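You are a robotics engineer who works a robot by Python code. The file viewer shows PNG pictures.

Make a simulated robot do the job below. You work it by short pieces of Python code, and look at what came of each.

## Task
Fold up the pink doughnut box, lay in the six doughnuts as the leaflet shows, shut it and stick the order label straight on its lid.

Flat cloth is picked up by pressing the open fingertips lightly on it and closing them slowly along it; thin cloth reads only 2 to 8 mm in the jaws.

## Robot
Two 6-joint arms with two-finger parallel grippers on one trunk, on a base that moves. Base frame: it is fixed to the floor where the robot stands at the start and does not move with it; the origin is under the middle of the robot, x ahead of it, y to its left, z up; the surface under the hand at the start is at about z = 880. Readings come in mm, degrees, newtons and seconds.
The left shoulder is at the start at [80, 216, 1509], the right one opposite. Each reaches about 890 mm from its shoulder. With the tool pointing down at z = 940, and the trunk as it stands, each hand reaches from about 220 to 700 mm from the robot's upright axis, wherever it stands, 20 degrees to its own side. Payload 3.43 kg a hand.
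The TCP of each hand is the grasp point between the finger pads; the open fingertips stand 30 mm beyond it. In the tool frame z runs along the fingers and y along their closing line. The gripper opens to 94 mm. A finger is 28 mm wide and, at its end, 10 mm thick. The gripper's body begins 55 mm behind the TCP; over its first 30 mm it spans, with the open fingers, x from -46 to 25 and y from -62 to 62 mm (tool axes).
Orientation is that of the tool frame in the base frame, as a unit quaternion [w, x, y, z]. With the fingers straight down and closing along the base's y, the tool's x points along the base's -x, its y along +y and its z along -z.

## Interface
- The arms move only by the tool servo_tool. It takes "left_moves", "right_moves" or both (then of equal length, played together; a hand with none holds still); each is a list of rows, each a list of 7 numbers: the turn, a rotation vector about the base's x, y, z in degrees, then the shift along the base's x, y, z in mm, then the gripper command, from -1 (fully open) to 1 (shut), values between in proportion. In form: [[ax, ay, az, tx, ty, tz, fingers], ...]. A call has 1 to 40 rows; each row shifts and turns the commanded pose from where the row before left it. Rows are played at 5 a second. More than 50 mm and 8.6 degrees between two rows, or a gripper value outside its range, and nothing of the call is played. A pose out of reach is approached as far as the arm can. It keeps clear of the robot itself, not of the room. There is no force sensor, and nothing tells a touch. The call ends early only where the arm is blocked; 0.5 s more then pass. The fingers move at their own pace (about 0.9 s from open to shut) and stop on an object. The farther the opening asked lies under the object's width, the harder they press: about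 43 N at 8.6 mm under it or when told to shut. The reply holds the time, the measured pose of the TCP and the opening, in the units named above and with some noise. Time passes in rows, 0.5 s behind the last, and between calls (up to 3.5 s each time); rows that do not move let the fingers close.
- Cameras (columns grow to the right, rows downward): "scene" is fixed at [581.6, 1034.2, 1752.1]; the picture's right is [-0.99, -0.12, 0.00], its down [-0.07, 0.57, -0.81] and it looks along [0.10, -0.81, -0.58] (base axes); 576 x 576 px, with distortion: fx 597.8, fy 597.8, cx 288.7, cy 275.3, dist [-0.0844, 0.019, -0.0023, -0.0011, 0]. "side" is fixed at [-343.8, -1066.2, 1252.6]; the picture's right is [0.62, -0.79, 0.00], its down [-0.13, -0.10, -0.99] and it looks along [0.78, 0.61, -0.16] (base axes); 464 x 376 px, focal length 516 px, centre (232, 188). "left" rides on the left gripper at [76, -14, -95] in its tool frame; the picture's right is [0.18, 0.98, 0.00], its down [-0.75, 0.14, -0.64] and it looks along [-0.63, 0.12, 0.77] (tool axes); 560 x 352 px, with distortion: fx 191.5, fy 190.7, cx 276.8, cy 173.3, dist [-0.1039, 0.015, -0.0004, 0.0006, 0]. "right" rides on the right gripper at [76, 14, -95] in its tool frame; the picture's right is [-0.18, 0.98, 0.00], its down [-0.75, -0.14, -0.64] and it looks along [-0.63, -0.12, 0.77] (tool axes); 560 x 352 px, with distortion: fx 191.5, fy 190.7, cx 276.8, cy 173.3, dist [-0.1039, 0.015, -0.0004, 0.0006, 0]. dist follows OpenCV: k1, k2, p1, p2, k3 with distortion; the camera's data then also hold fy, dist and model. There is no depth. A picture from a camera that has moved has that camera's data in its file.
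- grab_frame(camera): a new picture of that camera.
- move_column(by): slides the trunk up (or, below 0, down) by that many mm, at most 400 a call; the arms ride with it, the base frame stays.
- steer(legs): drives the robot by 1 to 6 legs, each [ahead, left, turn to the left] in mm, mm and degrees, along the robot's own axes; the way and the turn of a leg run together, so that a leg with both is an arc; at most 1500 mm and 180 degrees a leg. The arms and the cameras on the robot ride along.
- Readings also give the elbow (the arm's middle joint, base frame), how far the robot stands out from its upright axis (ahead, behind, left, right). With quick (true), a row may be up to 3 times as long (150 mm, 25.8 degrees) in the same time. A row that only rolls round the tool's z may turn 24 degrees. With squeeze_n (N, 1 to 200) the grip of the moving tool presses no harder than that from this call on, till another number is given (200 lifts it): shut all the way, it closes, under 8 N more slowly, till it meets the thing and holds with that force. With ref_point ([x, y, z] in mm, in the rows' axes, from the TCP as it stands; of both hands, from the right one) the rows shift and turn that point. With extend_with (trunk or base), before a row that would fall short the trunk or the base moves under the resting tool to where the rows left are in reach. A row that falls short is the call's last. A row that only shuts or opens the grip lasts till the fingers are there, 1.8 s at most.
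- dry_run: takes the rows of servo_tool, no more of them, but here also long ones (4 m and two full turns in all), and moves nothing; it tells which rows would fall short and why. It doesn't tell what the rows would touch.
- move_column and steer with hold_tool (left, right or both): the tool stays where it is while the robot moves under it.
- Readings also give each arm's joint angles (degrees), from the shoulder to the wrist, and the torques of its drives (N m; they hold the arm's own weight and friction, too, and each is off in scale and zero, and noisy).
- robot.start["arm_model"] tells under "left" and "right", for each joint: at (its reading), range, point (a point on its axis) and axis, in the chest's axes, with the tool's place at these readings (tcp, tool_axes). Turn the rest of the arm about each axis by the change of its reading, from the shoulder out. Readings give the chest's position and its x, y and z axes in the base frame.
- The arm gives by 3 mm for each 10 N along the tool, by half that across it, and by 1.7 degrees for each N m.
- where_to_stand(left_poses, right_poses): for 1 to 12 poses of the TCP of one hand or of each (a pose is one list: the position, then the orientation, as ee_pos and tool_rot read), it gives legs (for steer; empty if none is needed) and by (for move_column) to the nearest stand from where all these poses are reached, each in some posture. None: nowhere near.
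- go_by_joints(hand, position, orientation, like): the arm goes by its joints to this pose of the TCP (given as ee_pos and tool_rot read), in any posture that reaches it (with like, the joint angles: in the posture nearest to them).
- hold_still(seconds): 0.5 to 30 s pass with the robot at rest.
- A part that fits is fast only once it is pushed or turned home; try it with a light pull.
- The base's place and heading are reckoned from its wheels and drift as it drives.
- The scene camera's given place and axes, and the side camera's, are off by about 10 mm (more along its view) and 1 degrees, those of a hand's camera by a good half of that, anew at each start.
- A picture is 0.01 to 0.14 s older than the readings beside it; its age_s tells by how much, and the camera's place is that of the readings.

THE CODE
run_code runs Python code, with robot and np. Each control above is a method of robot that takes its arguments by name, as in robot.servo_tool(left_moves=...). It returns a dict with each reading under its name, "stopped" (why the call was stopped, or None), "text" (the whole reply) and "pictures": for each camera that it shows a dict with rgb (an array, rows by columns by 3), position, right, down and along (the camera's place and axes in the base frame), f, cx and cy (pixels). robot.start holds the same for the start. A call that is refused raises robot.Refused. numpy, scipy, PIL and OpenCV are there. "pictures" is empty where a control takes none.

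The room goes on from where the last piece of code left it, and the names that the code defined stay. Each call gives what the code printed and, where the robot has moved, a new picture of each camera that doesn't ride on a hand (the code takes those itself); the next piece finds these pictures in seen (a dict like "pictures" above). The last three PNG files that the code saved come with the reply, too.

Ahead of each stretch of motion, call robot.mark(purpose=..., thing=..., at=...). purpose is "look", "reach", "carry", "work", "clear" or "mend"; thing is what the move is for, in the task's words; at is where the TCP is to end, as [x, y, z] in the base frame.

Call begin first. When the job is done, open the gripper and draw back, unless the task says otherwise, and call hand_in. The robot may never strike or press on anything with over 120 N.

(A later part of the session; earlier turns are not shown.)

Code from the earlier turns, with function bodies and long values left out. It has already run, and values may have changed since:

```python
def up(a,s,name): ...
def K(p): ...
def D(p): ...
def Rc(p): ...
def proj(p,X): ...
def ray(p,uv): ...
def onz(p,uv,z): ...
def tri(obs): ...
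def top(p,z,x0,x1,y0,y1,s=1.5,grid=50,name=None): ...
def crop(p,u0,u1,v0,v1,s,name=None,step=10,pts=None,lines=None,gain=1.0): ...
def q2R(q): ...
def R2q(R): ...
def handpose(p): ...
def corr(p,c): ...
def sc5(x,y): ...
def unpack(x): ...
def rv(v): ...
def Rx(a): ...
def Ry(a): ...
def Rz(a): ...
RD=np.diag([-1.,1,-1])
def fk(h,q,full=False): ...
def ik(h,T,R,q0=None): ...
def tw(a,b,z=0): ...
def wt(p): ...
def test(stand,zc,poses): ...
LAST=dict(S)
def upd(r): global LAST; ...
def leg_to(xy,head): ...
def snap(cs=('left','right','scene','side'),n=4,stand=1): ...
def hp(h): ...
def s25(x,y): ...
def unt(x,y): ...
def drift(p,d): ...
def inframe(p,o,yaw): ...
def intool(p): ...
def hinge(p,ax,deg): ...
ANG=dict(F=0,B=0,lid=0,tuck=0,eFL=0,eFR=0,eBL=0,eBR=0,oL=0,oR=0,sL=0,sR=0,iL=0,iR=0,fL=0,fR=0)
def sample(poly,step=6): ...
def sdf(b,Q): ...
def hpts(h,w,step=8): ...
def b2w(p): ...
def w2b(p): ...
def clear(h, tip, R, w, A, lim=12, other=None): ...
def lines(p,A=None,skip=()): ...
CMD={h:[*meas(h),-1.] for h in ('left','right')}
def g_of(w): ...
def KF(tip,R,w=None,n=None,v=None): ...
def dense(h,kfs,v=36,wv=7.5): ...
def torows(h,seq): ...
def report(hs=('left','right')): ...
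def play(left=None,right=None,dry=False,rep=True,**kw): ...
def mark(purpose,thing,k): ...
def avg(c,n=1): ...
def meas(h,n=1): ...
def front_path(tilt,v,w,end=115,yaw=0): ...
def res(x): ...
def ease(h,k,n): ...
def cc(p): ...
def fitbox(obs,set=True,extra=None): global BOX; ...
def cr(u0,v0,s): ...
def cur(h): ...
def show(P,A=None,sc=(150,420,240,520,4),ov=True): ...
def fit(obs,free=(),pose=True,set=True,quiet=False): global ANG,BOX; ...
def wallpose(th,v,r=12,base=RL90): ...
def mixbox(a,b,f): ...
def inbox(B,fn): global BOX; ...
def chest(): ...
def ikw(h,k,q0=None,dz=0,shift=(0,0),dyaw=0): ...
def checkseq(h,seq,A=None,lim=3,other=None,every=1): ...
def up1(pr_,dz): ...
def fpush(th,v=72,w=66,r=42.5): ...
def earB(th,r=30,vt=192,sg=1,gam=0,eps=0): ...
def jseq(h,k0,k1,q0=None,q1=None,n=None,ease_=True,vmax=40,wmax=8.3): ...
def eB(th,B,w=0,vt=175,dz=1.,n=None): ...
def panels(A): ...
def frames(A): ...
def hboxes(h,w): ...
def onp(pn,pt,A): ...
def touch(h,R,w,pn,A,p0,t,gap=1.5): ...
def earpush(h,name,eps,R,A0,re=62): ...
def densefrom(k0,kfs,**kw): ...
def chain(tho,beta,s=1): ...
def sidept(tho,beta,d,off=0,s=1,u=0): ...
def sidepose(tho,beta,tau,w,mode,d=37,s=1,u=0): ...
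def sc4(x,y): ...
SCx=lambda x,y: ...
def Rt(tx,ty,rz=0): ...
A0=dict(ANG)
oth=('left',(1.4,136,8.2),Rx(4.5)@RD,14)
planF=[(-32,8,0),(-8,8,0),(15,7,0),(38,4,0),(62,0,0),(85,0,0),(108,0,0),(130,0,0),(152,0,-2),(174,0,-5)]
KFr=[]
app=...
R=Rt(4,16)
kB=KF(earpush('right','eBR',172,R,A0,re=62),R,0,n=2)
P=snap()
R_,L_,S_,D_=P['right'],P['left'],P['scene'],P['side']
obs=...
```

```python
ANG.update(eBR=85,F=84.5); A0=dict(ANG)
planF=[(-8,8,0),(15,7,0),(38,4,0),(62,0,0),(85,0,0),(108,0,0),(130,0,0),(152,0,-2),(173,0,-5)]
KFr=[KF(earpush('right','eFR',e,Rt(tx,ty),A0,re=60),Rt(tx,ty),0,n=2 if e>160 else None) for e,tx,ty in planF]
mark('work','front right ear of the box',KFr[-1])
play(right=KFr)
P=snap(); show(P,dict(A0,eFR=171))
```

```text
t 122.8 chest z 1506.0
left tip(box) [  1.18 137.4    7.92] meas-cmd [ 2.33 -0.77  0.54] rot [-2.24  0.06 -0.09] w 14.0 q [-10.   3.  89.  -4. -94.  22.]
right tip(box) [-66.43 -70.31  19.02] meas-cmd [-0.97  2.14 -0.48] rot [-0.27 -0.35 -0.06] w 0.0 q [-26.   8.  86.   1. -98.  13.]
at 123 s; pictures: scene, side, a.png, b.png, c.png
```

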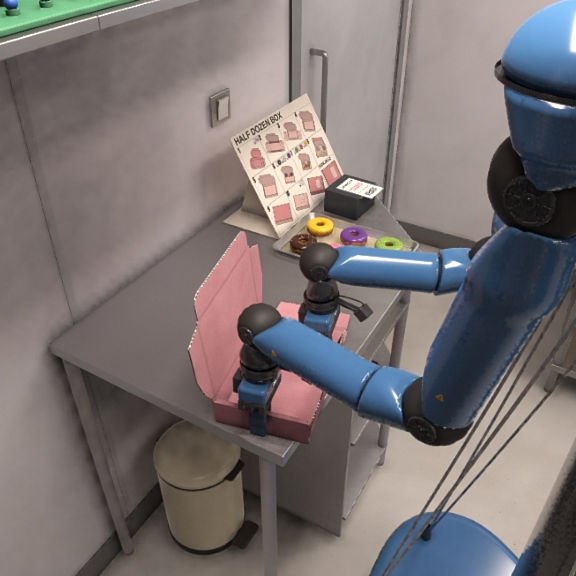

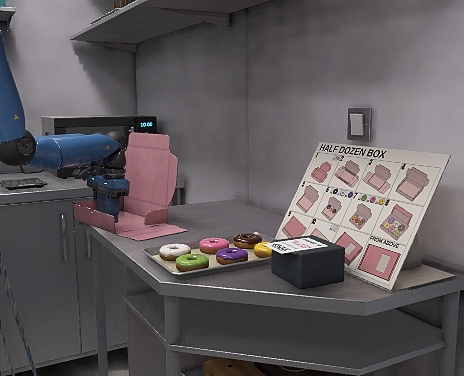

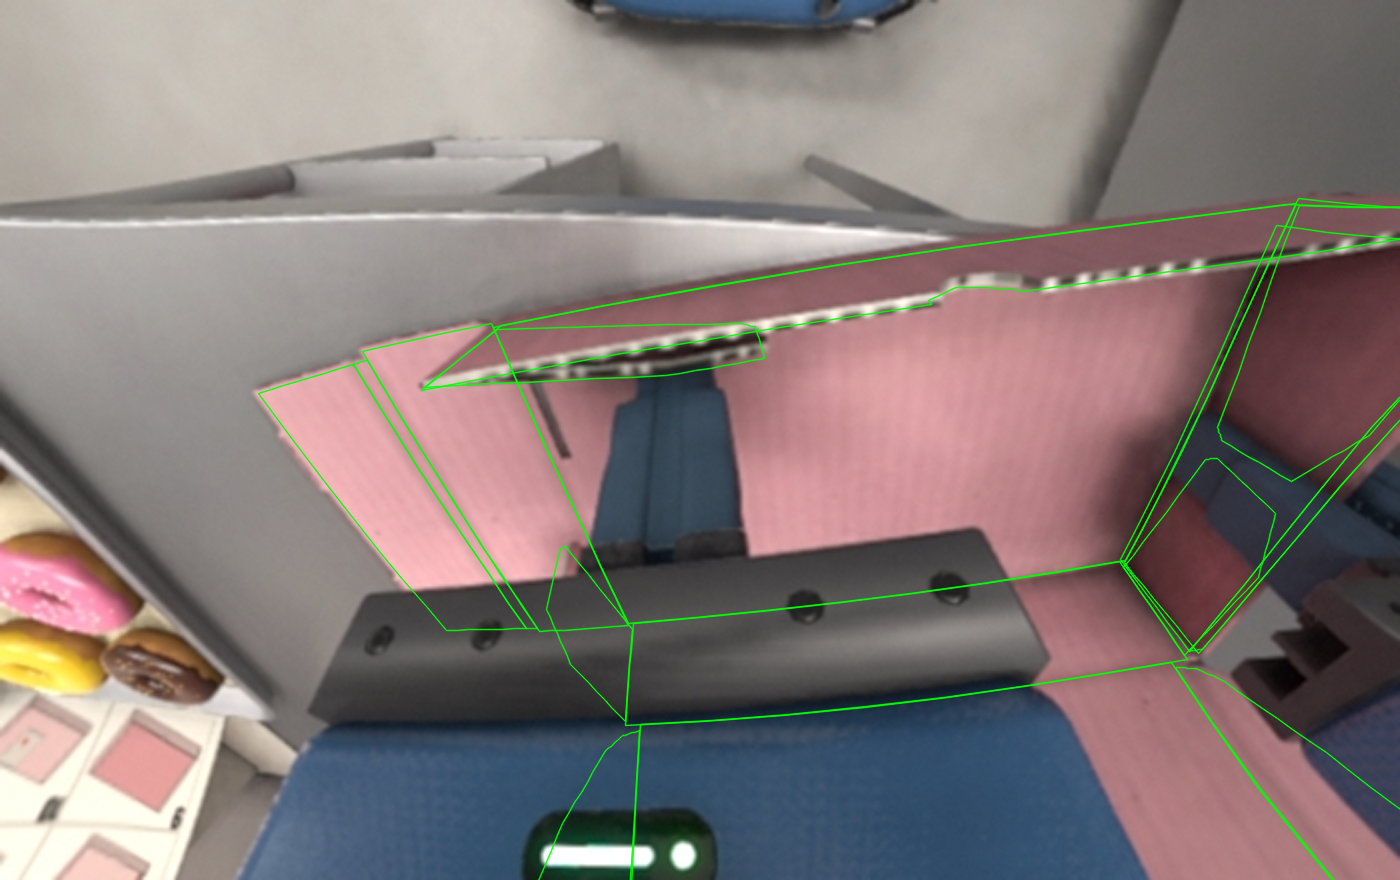

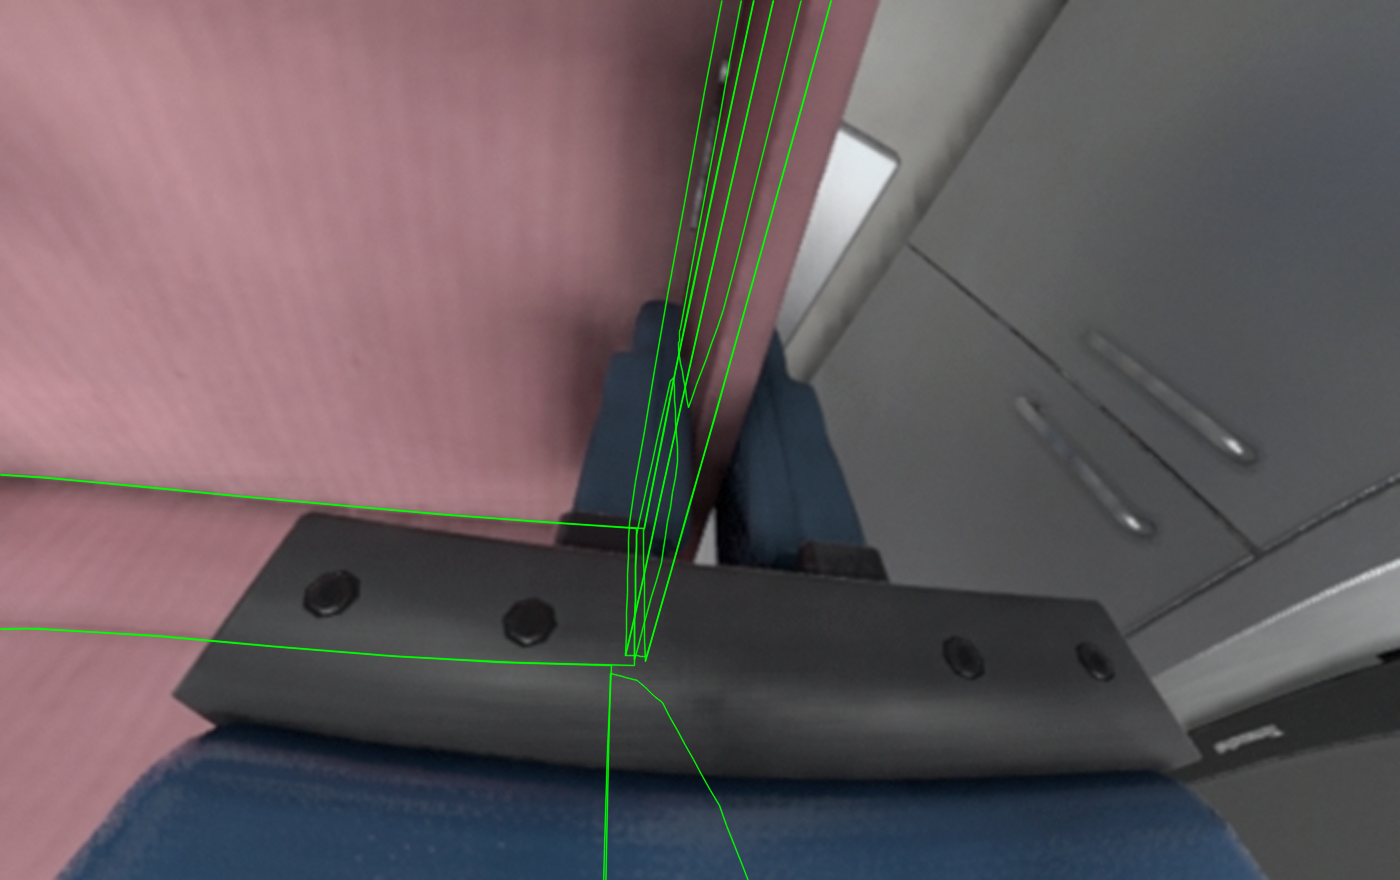

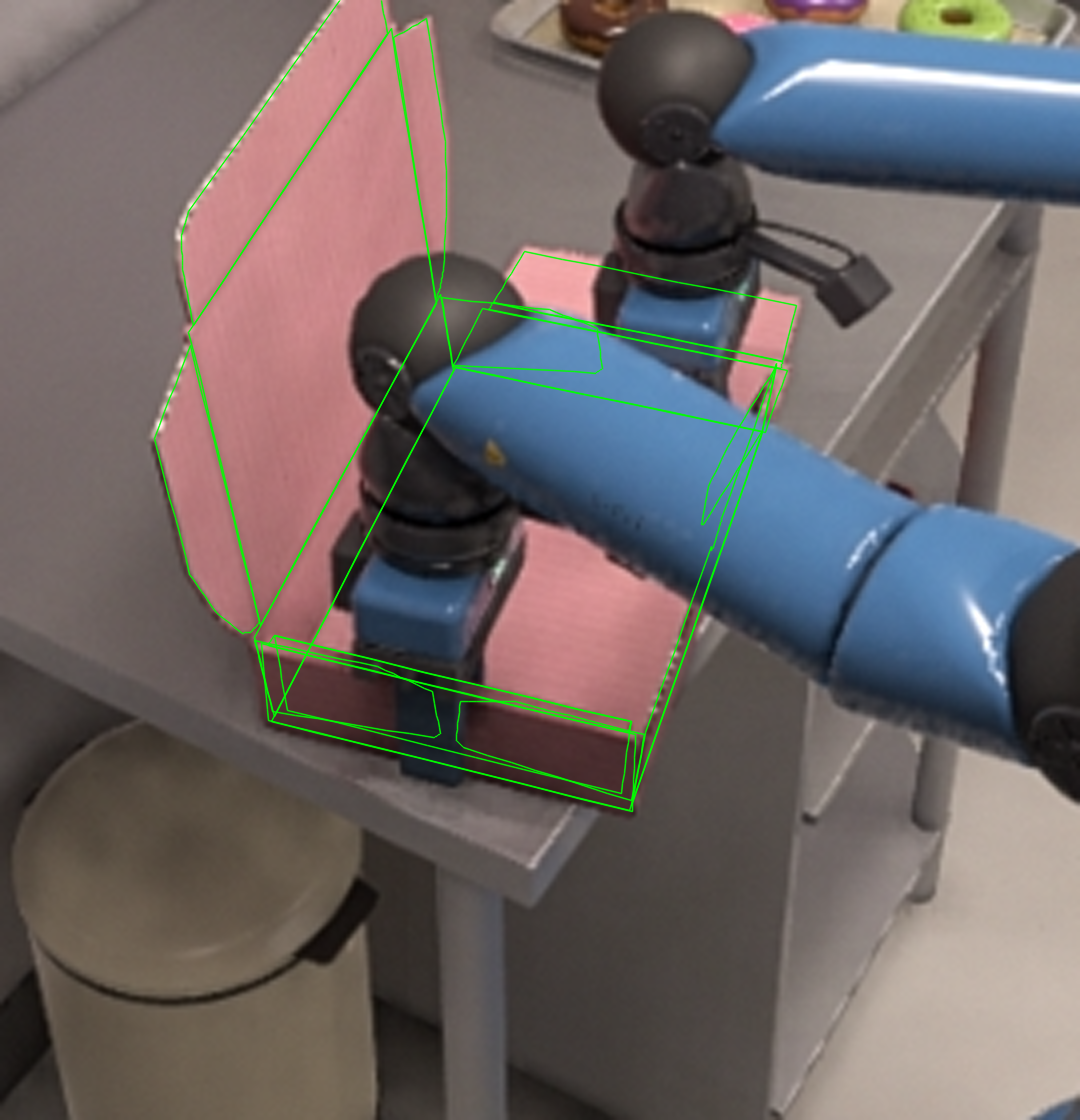

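```python
ANG.update(eFR=85); A0=dict(ANG)
print(w2b(CMD['left'][0]+30*CMD['left'][1][:,2]))
kr=[KF((-60,-76,70),Rt(3,-3),0),KF((-25,-190,72),Rt(22,0),0),KF((0,-268,50),Rt(38,0),0),KF((0,-275,16),Rt(45,0),0,n=2),KF((0,-234,9.5),Rt(45,0),0,n=3)]
sr=dense('right',kr); print(len(sr))
checkseq('right',sr[2:-3],A0,lim=6,other=oth)
print([ (ikw('right',k)[0].round(0),round(ikw('right',k)[1],1)) for k in kr])
kl0=dict(T=CMD['left'][0].copy(),R=CMD['left'][1].copy(),g=1.0)
kl=KF((-1.1,135.5,8),Rx(-10)@RD,0)
sl=[tuple(CMD['left'])]*(len(sr)-8)+ease('left',kl,5)
print(clear('right',(0,-234,9.5),Rt(45,0),0,A0,lim=30))
r=play(left=sl,right=sr,dry=True)
```

```text
[ -1.12 139.33   7.5 ]
14
[(array([ -23.,    7.,    0.,   95.,    4., -105.,   11.]), 0.0), (array([   3.,   12.,    0.,   86.,   22., -104.,  -11.]), 0.0), (array([  17.,   27.,    0.,   54.,   33., -100.,  -29.]), 0.0), (array([ 20.,  44.,   0.,  12.,  37., -85., -45.]), 0.9), (array([ 16.,  33.,   0.,  32.,  38., -91., -37.]), 0.0)]
[('iR', 'tip+', 9.1), ('iR', 'fing+', 29.1), ('iR', 'tip-', 2.4), ('iR', 'fing-', 27.1), ('table', '', 2.4)]
14 rows; every row is in reach
at 123 s; pictures: scene, side
```

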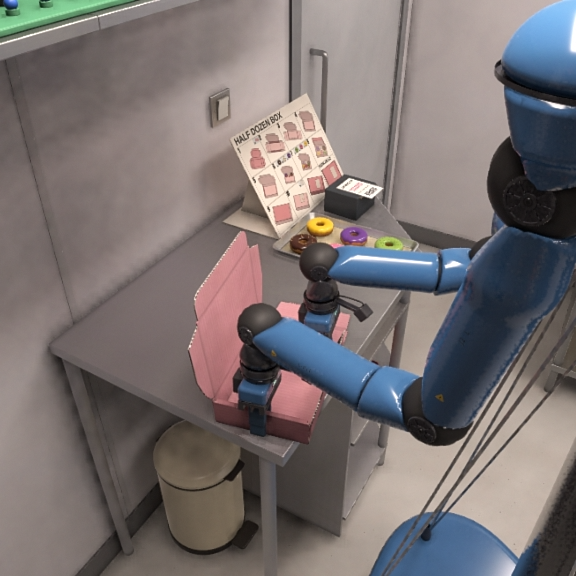

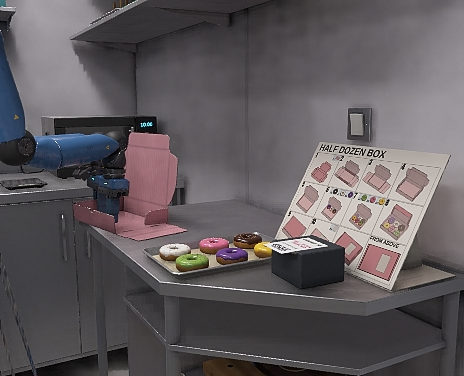

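```python
kr=[KF((-60,-76,70),Rt(3,-3),0),KF((-25,-190,72),Rt(22,0),0),KF((-10,-264,50),Rt(38,0),0),KF((-8,-267,16),Rt(44,0),0,n=2),KF((-2,-234,9.5),Rt(45,0),0,n=3)]
sr=dense('right',kr)
sl=[tuple(CMD['left'])]*(len(sr)-7)+ease('left',kl,4)
mark('reach','right side wall of the box',kr[-1])
play(left=sl,right=sr)
P=snap(); show(P,A0,ov=False); crop(P['side'],70,230,130,260,8,'b.png',step=0,gain=1.3)
```

```text
t 126.0 chest z 1506.0
left tip(box) [  1.66 136.23   8.75] meas-cmd [2.79 0.48 0.79] rot [ 0.48  0.04 -0.15] w 12.7 q [ -1.   1.  92.   9. -90.  14.]
right tip(box) [  -3.32 -233.71    8.12] meas-cmd [-1.3   0.33 -1.34] rot [-0.09  0.35 -0.28] w 0.0 q [ 16.  32.  35.  38. -92. -36.]
at 126 s; pictures: scene, side, a.png, c.png, b.png
```

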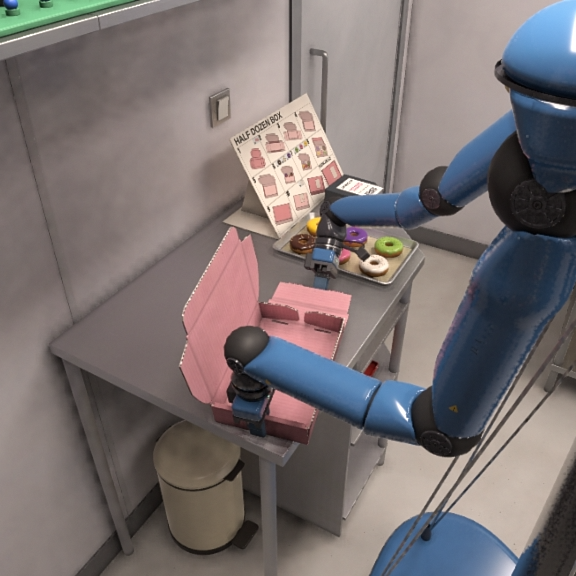

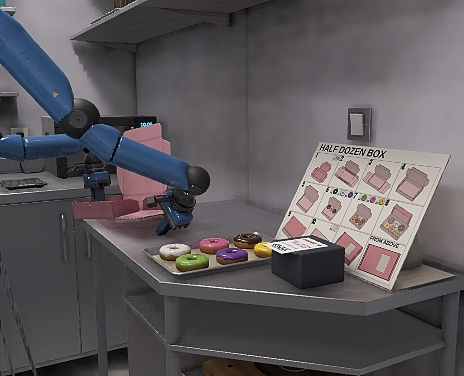

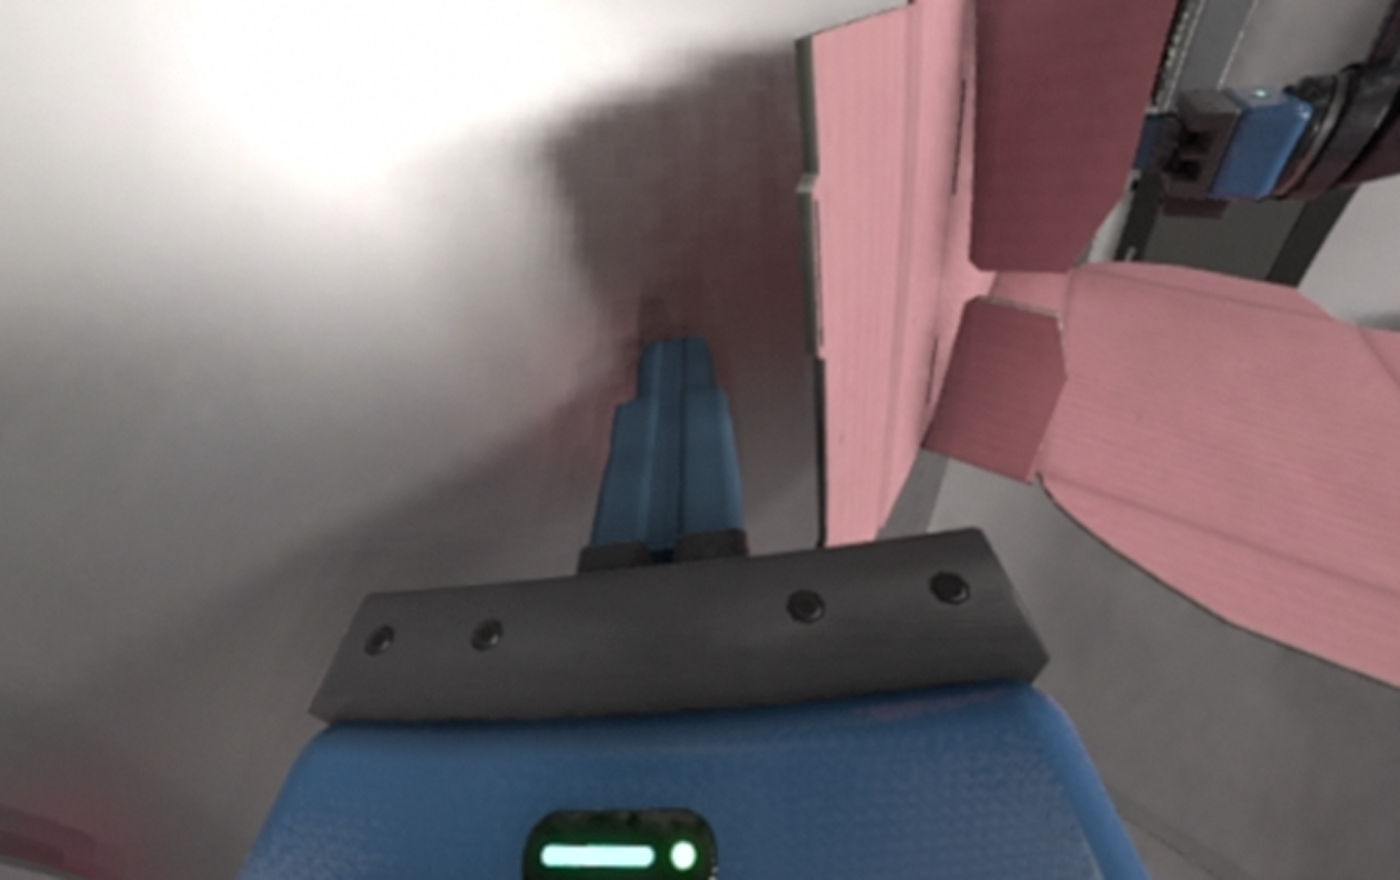

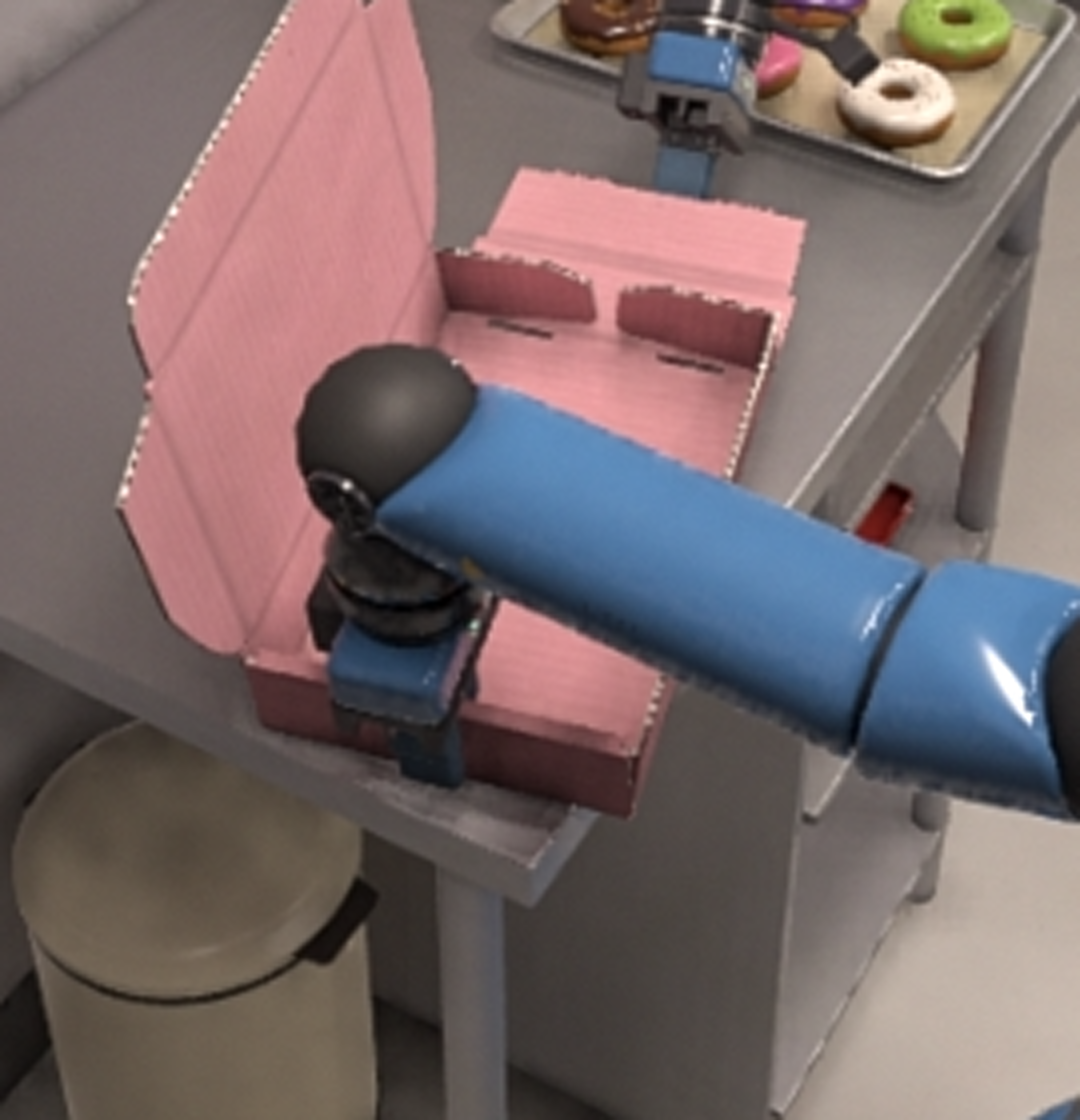

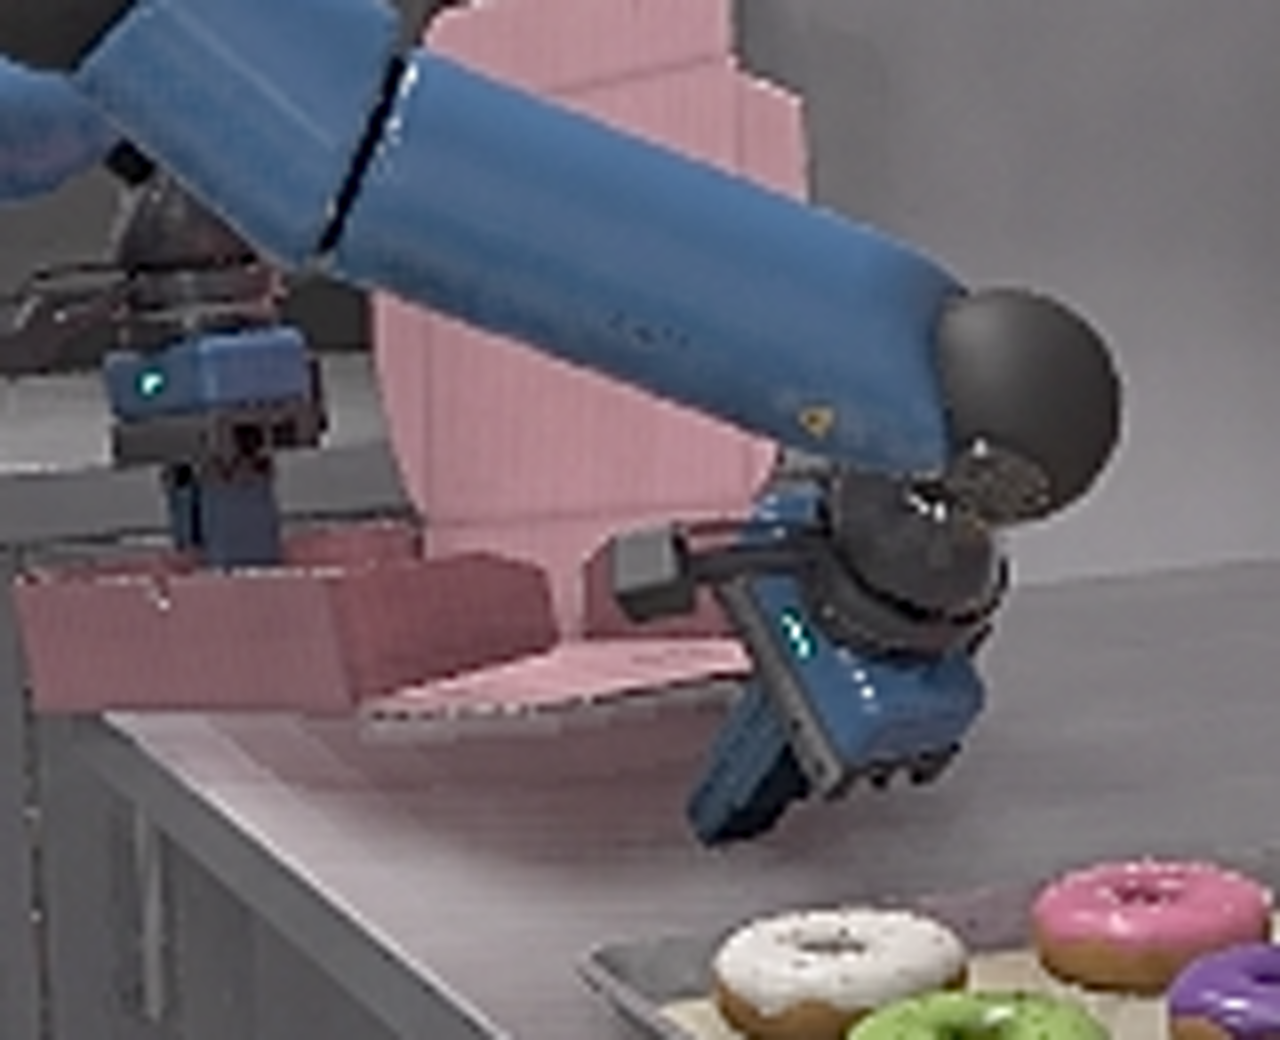

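```python
st=[(16,6,45,'ramp'),(27,12,43,'ramp'),(39,20,36,'out'),(51,30,26,'out'),(63,40,15,'out')]
ks=[]
for th,be,tau,mode in st:
    tip,R,w=sidepose(th,be,tau,0,mode,d=37,s=-1); ks.append(KF(tip,R,w,n=2)); print(th,be,tip.round(1),clear('right',tip,R,w,dict(A0,**chain(th,be,-1)),lim=4))
ks[0]['n']=5
sl=ease('left',kl0,5)
mark('work','right side wall of the box',ks[-1])
play(left=sl,right=ks)
P=snap(); show(P,dict(A0,**chain(63,40,-1))); crop(P['side'],70,230,130,260,8,'b.png',step=0,gain=1.3,lines=lines(P['side'],dict(A0,**chain(63,40,-1))))
```

```text
16 6 [   0. -235.   18.] [('iR', 'tip+', 1.4)]
27 12 [   0.  -224.    41.9] [('iR', 'tip+', 1.5)]
39 20 [   0.  -206.2   63.6] [('iR', 'tip+', 1.1)]
51 30 [   0.  -184.6   79.2] [('iR', 'tip+', 1.2)]
63 40 [   0.  -160.    87.5] [('iR', 'tip+', 1.2)]
t 128.9 chest z 1506.0
left tip(box) [  2.19 138.19   7.89] meas-cmd [ 3.27 -0.12  0.5 ] rot [-1.97 -0.07  0.03] w 14.0 q [ -9.   4.  89.  -5. -94.  22.]
right tip(box) [  -1.77 -159.39   87.87] meas-cmd [-1.89  0.77  0.39] rot [-0.25 -0.24 -0.01] w 0.0 q [  -5.   14.   88.   15. -104.   -4.]
at 129 s; pictures: scene, side, a.png, c.png, b.png
```

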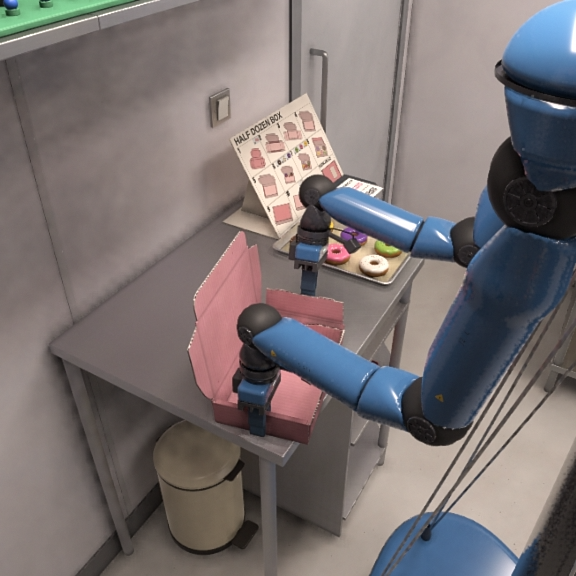

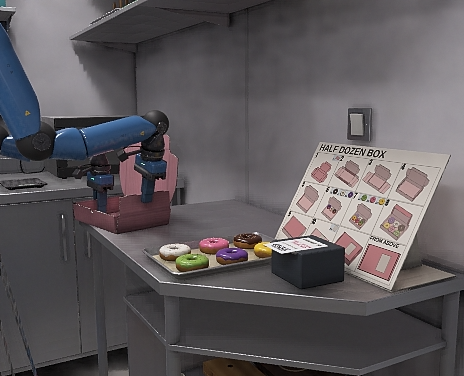

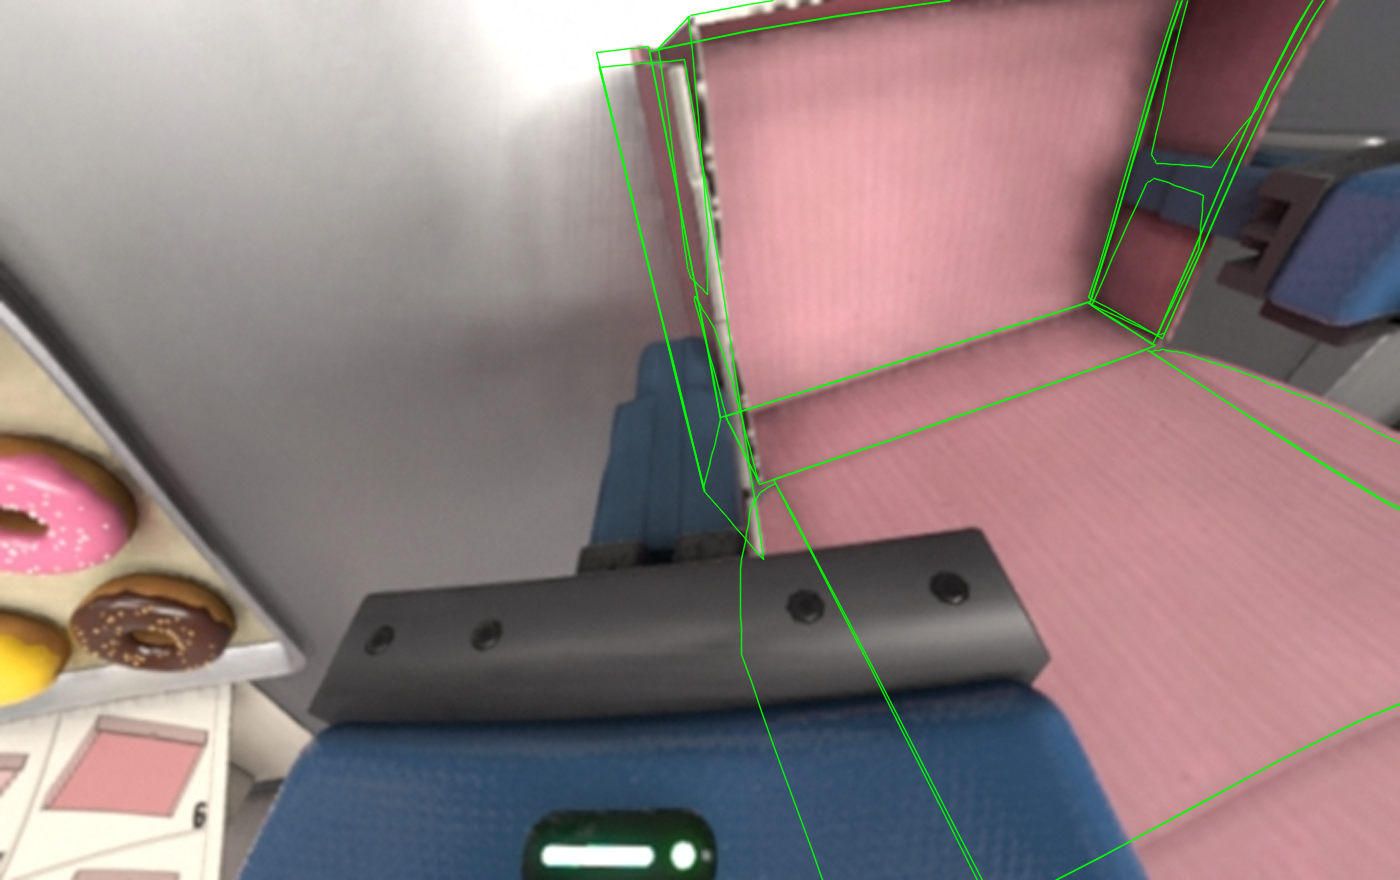

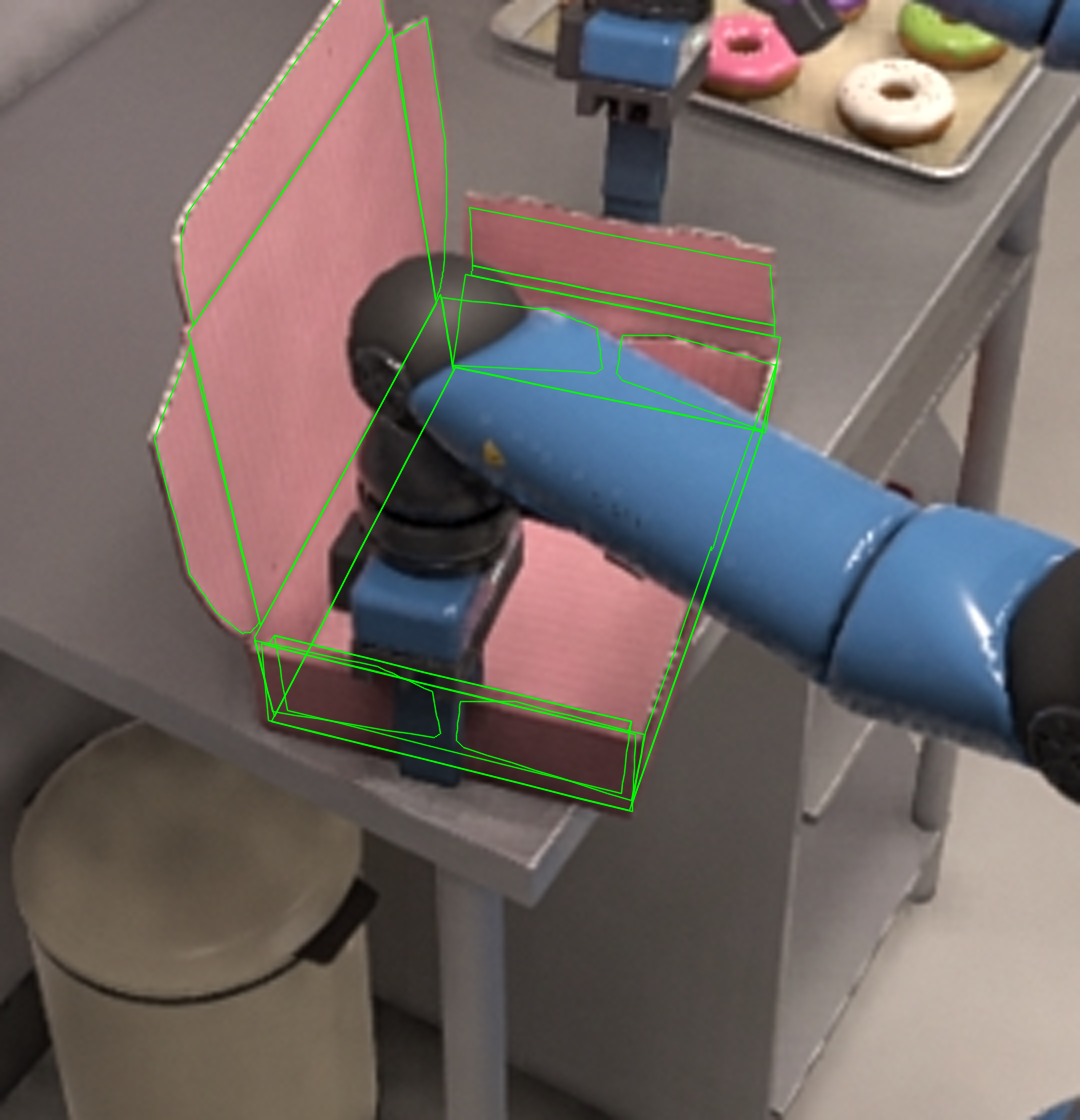

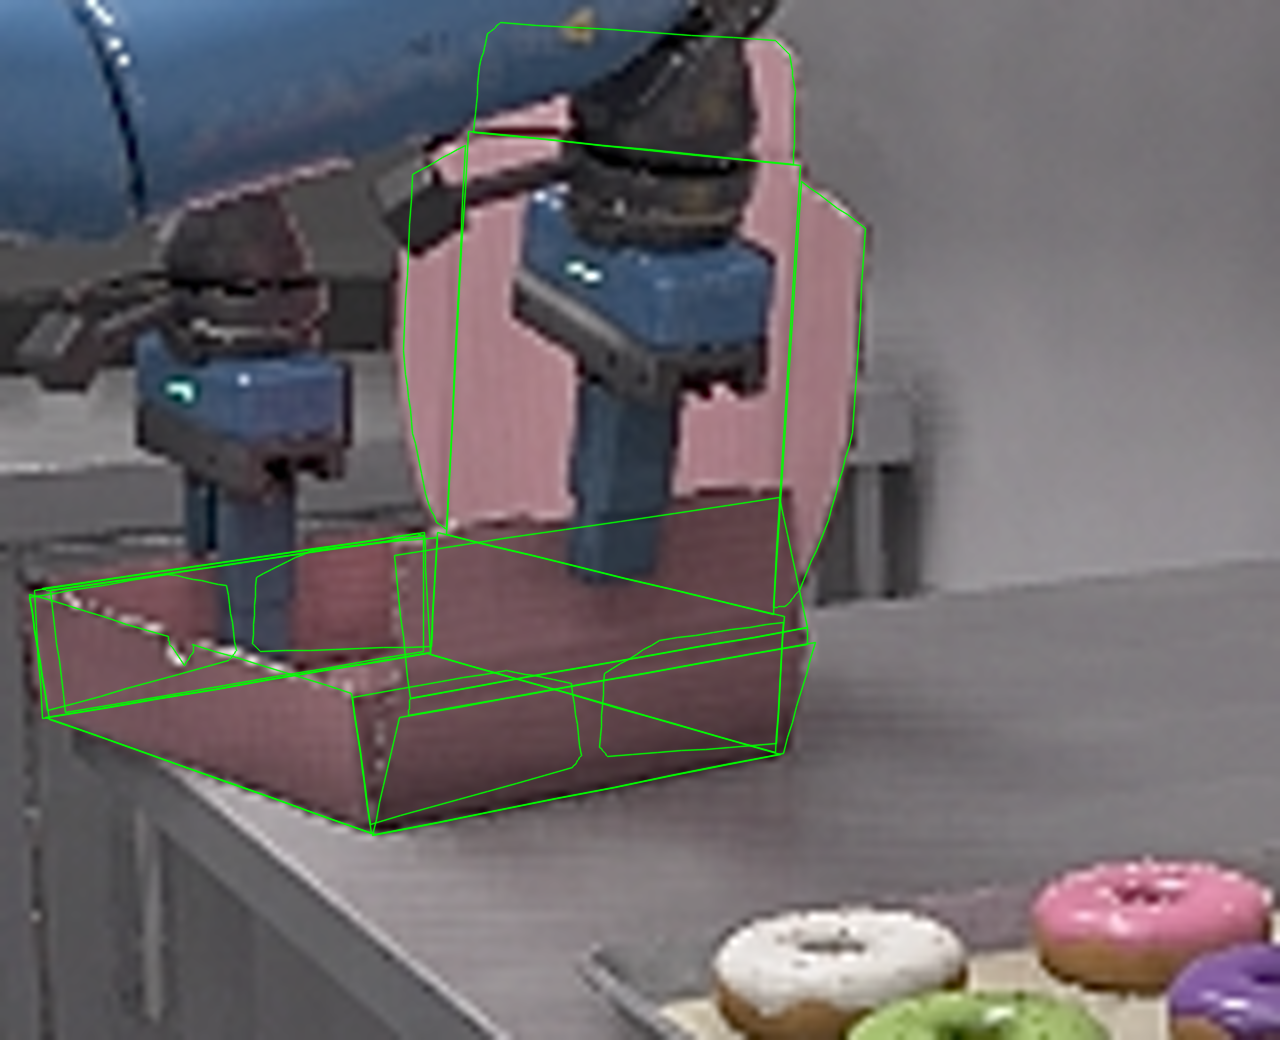

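```python
R_,L_,S_,D_=P['right'],P['left'],P['scene'],P['side']
ANG.update(chain(75,18,-1))
EIR=((-82,-243),(82,-243))
obs=[(R_,'iR','iRF',s25(676,68)),(R_,'iR','iRB',s25(760,555)),(R_,'oR',(-89,-186,-1),s25(633,50)),(S_,'iR','iRF',SCx(774,251)),(S_,'iR','iRB',SCx(468,195)),
(S_,'oL',(-89,186),SCx(632,738)),(S_,'oL',(-89,133),SCx(630,813)),(S_,'oL',(89,133),SCx(261,722)),(R_,'F',(-140,-130),s25(694,20)),(R_,'base',((86,-130),(86,130)),s25(900,366)),(R_,'base',((86,-130),(86,130)),s25(1050,316))]
def fitside(obs,n='R',extra=()):
    "fit outer wall and one common spine angle"
    global ANG
    best=None
    for it in range(3):
        fit(obs,('o'+n,'s'+n)+tuple(extra),pose=True,quiet=it<2); b=(ANG['s'+n]+ANG['i'+n])/2; ANG['s'+n]=ANG['i'+n]=b
    s=1 if n=='L' else -1; F=frames(ANG)
    print('theta',round(ANG['o'+n],1),'beta',round(2*b,1),[ (F[m+n]@np.array([0,s*v,1.5,1]))[1:3].round(1) for m,v in (('o',186),('s',192.5),('i',243))])
fitside(obs)
def dcontact(tip,R,w,n='R'):
    s=1 if n=='L' else -1; c=np.array(tip)-s*(w/2+10)*R[:,1]*1
    q=np.linalg.inv(frames(ANG)['i'+n])@np.r_[c,1]; return abs(q[1])-192.5,q[2]-1.5
print(dcontact((-1.8,-159.4,87.9),Rx(15)@RD,0))
crop(P['right'],200,360,0,240,5,'a.png',step=0,gain=1.1,lines=lines(P['right'],None))
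```

```text
box table frame [  94.36 -157.9 ] 12.81 {'oR': 74.4, 'sR': 3.9} sd [0.5 0.8 0.2 1.1 1.8]
box table frame [  94.36 -157.9 ] 12.81 {'oR': 74.4, 'sR': 6.2} sd [0.5 0.8 0.2 1.1 1.8]
box table frame [  94.36 -157.9 ] 12.81 {'oR': 74.4, 'sR': 6.3} sd [0.5 0.8 0.2 1.1 1.8]
  res [ 0.1  0.5  0.1  7.2 -0.2 -0.8 -1.2  0.6  0.2  0.2 -0.2 -0.6 -0.5 -0.2  0.8 -0.3  0.4 -0.2  1.9  0.8]
theta 74.4 beta 12.6 [array([-146.2,   51.8]), array([-147.2,   58. ]), array([-149.8,  108.4])]
(np.float64(32.65050322604145), np.float64(-0.8655914082235565))
at 129 s; pictures: a.png
```

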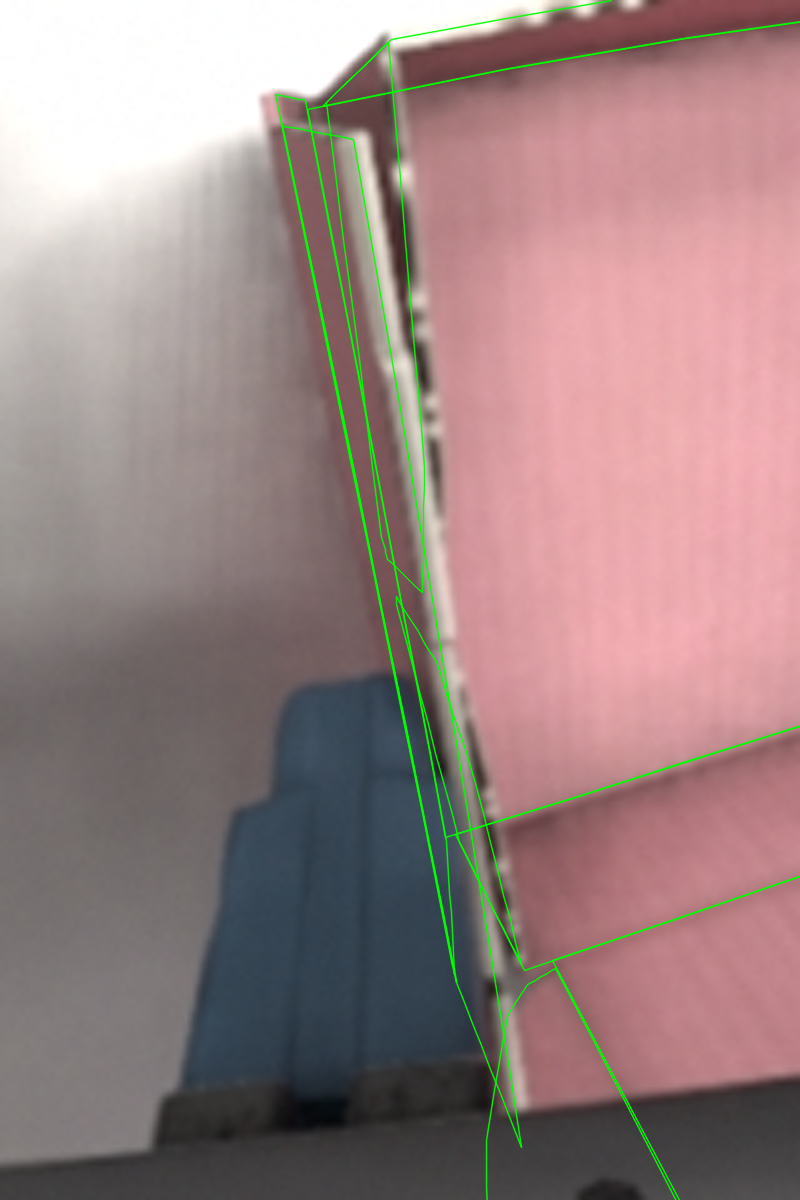

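```python
A0=dict(ANG)
st=[(84,15,8,4),(92,22,3,10),(92,36,0,16),(92,50,0,22),(91,65,0,27)]
ks=[]
for th,be,tau,w in st:
    tip,R,w=sidepose(th,be,tau,w,'out',d=34,s=-1); ks.append(KF(tip,R,w,n=2)); print(th,be,tip.round(1),ikw('right',ks[-1])[0].round(0))
mark('work','right side wall of the box',ks[-1])
play(right=ks)
P=snap(); A=dict(A0,**chain(91,65,-1)); show(P,A); crop(P['side'],70,230,130,260,8,'b.png',step=0,gain=1.3,lines=lines(P['side'],A))
```

```text
84 15 [   0.  -145.9   91.3] [ -10.   14.    0.   89.    8. -104.   -0.]
92 22 [   0.  -131.7   90.1] [ -15.   14.    0.   90.    3. -104.    3.]
92 36 [   0.  -126.7   86.7] [ -17.   15.    0.   89.    0. -103.    5.]
92 50 [   0.  -122.8   80.8] [ -18.   15.    0.   88.    0. -102.    5.]
91 65 [   0.  -121.    73.5] [ -18.   14.    0.   87.    0. -101.    5.]
t 131.4 chest z 1506.0
left tip(box) [  0.71 137.02   7.9 ] meas-cmd [ 3.27 -0.05  0.5 ] rot [-1.96 -0.07  0.  ] w 14.0 q [ -9.   4.  89.  -5. -94.  22.]
right tip(box) [  -1.21 -118.95   73.98] meas-cmd [-1.2   2.09  0.47] rot [-0.    0.01  0.01] w 27.1 q [ -18.   14.   87.    0. -102.    5.]
at 131 s; pictures: scene, side, a.png, c.png, b.png
```

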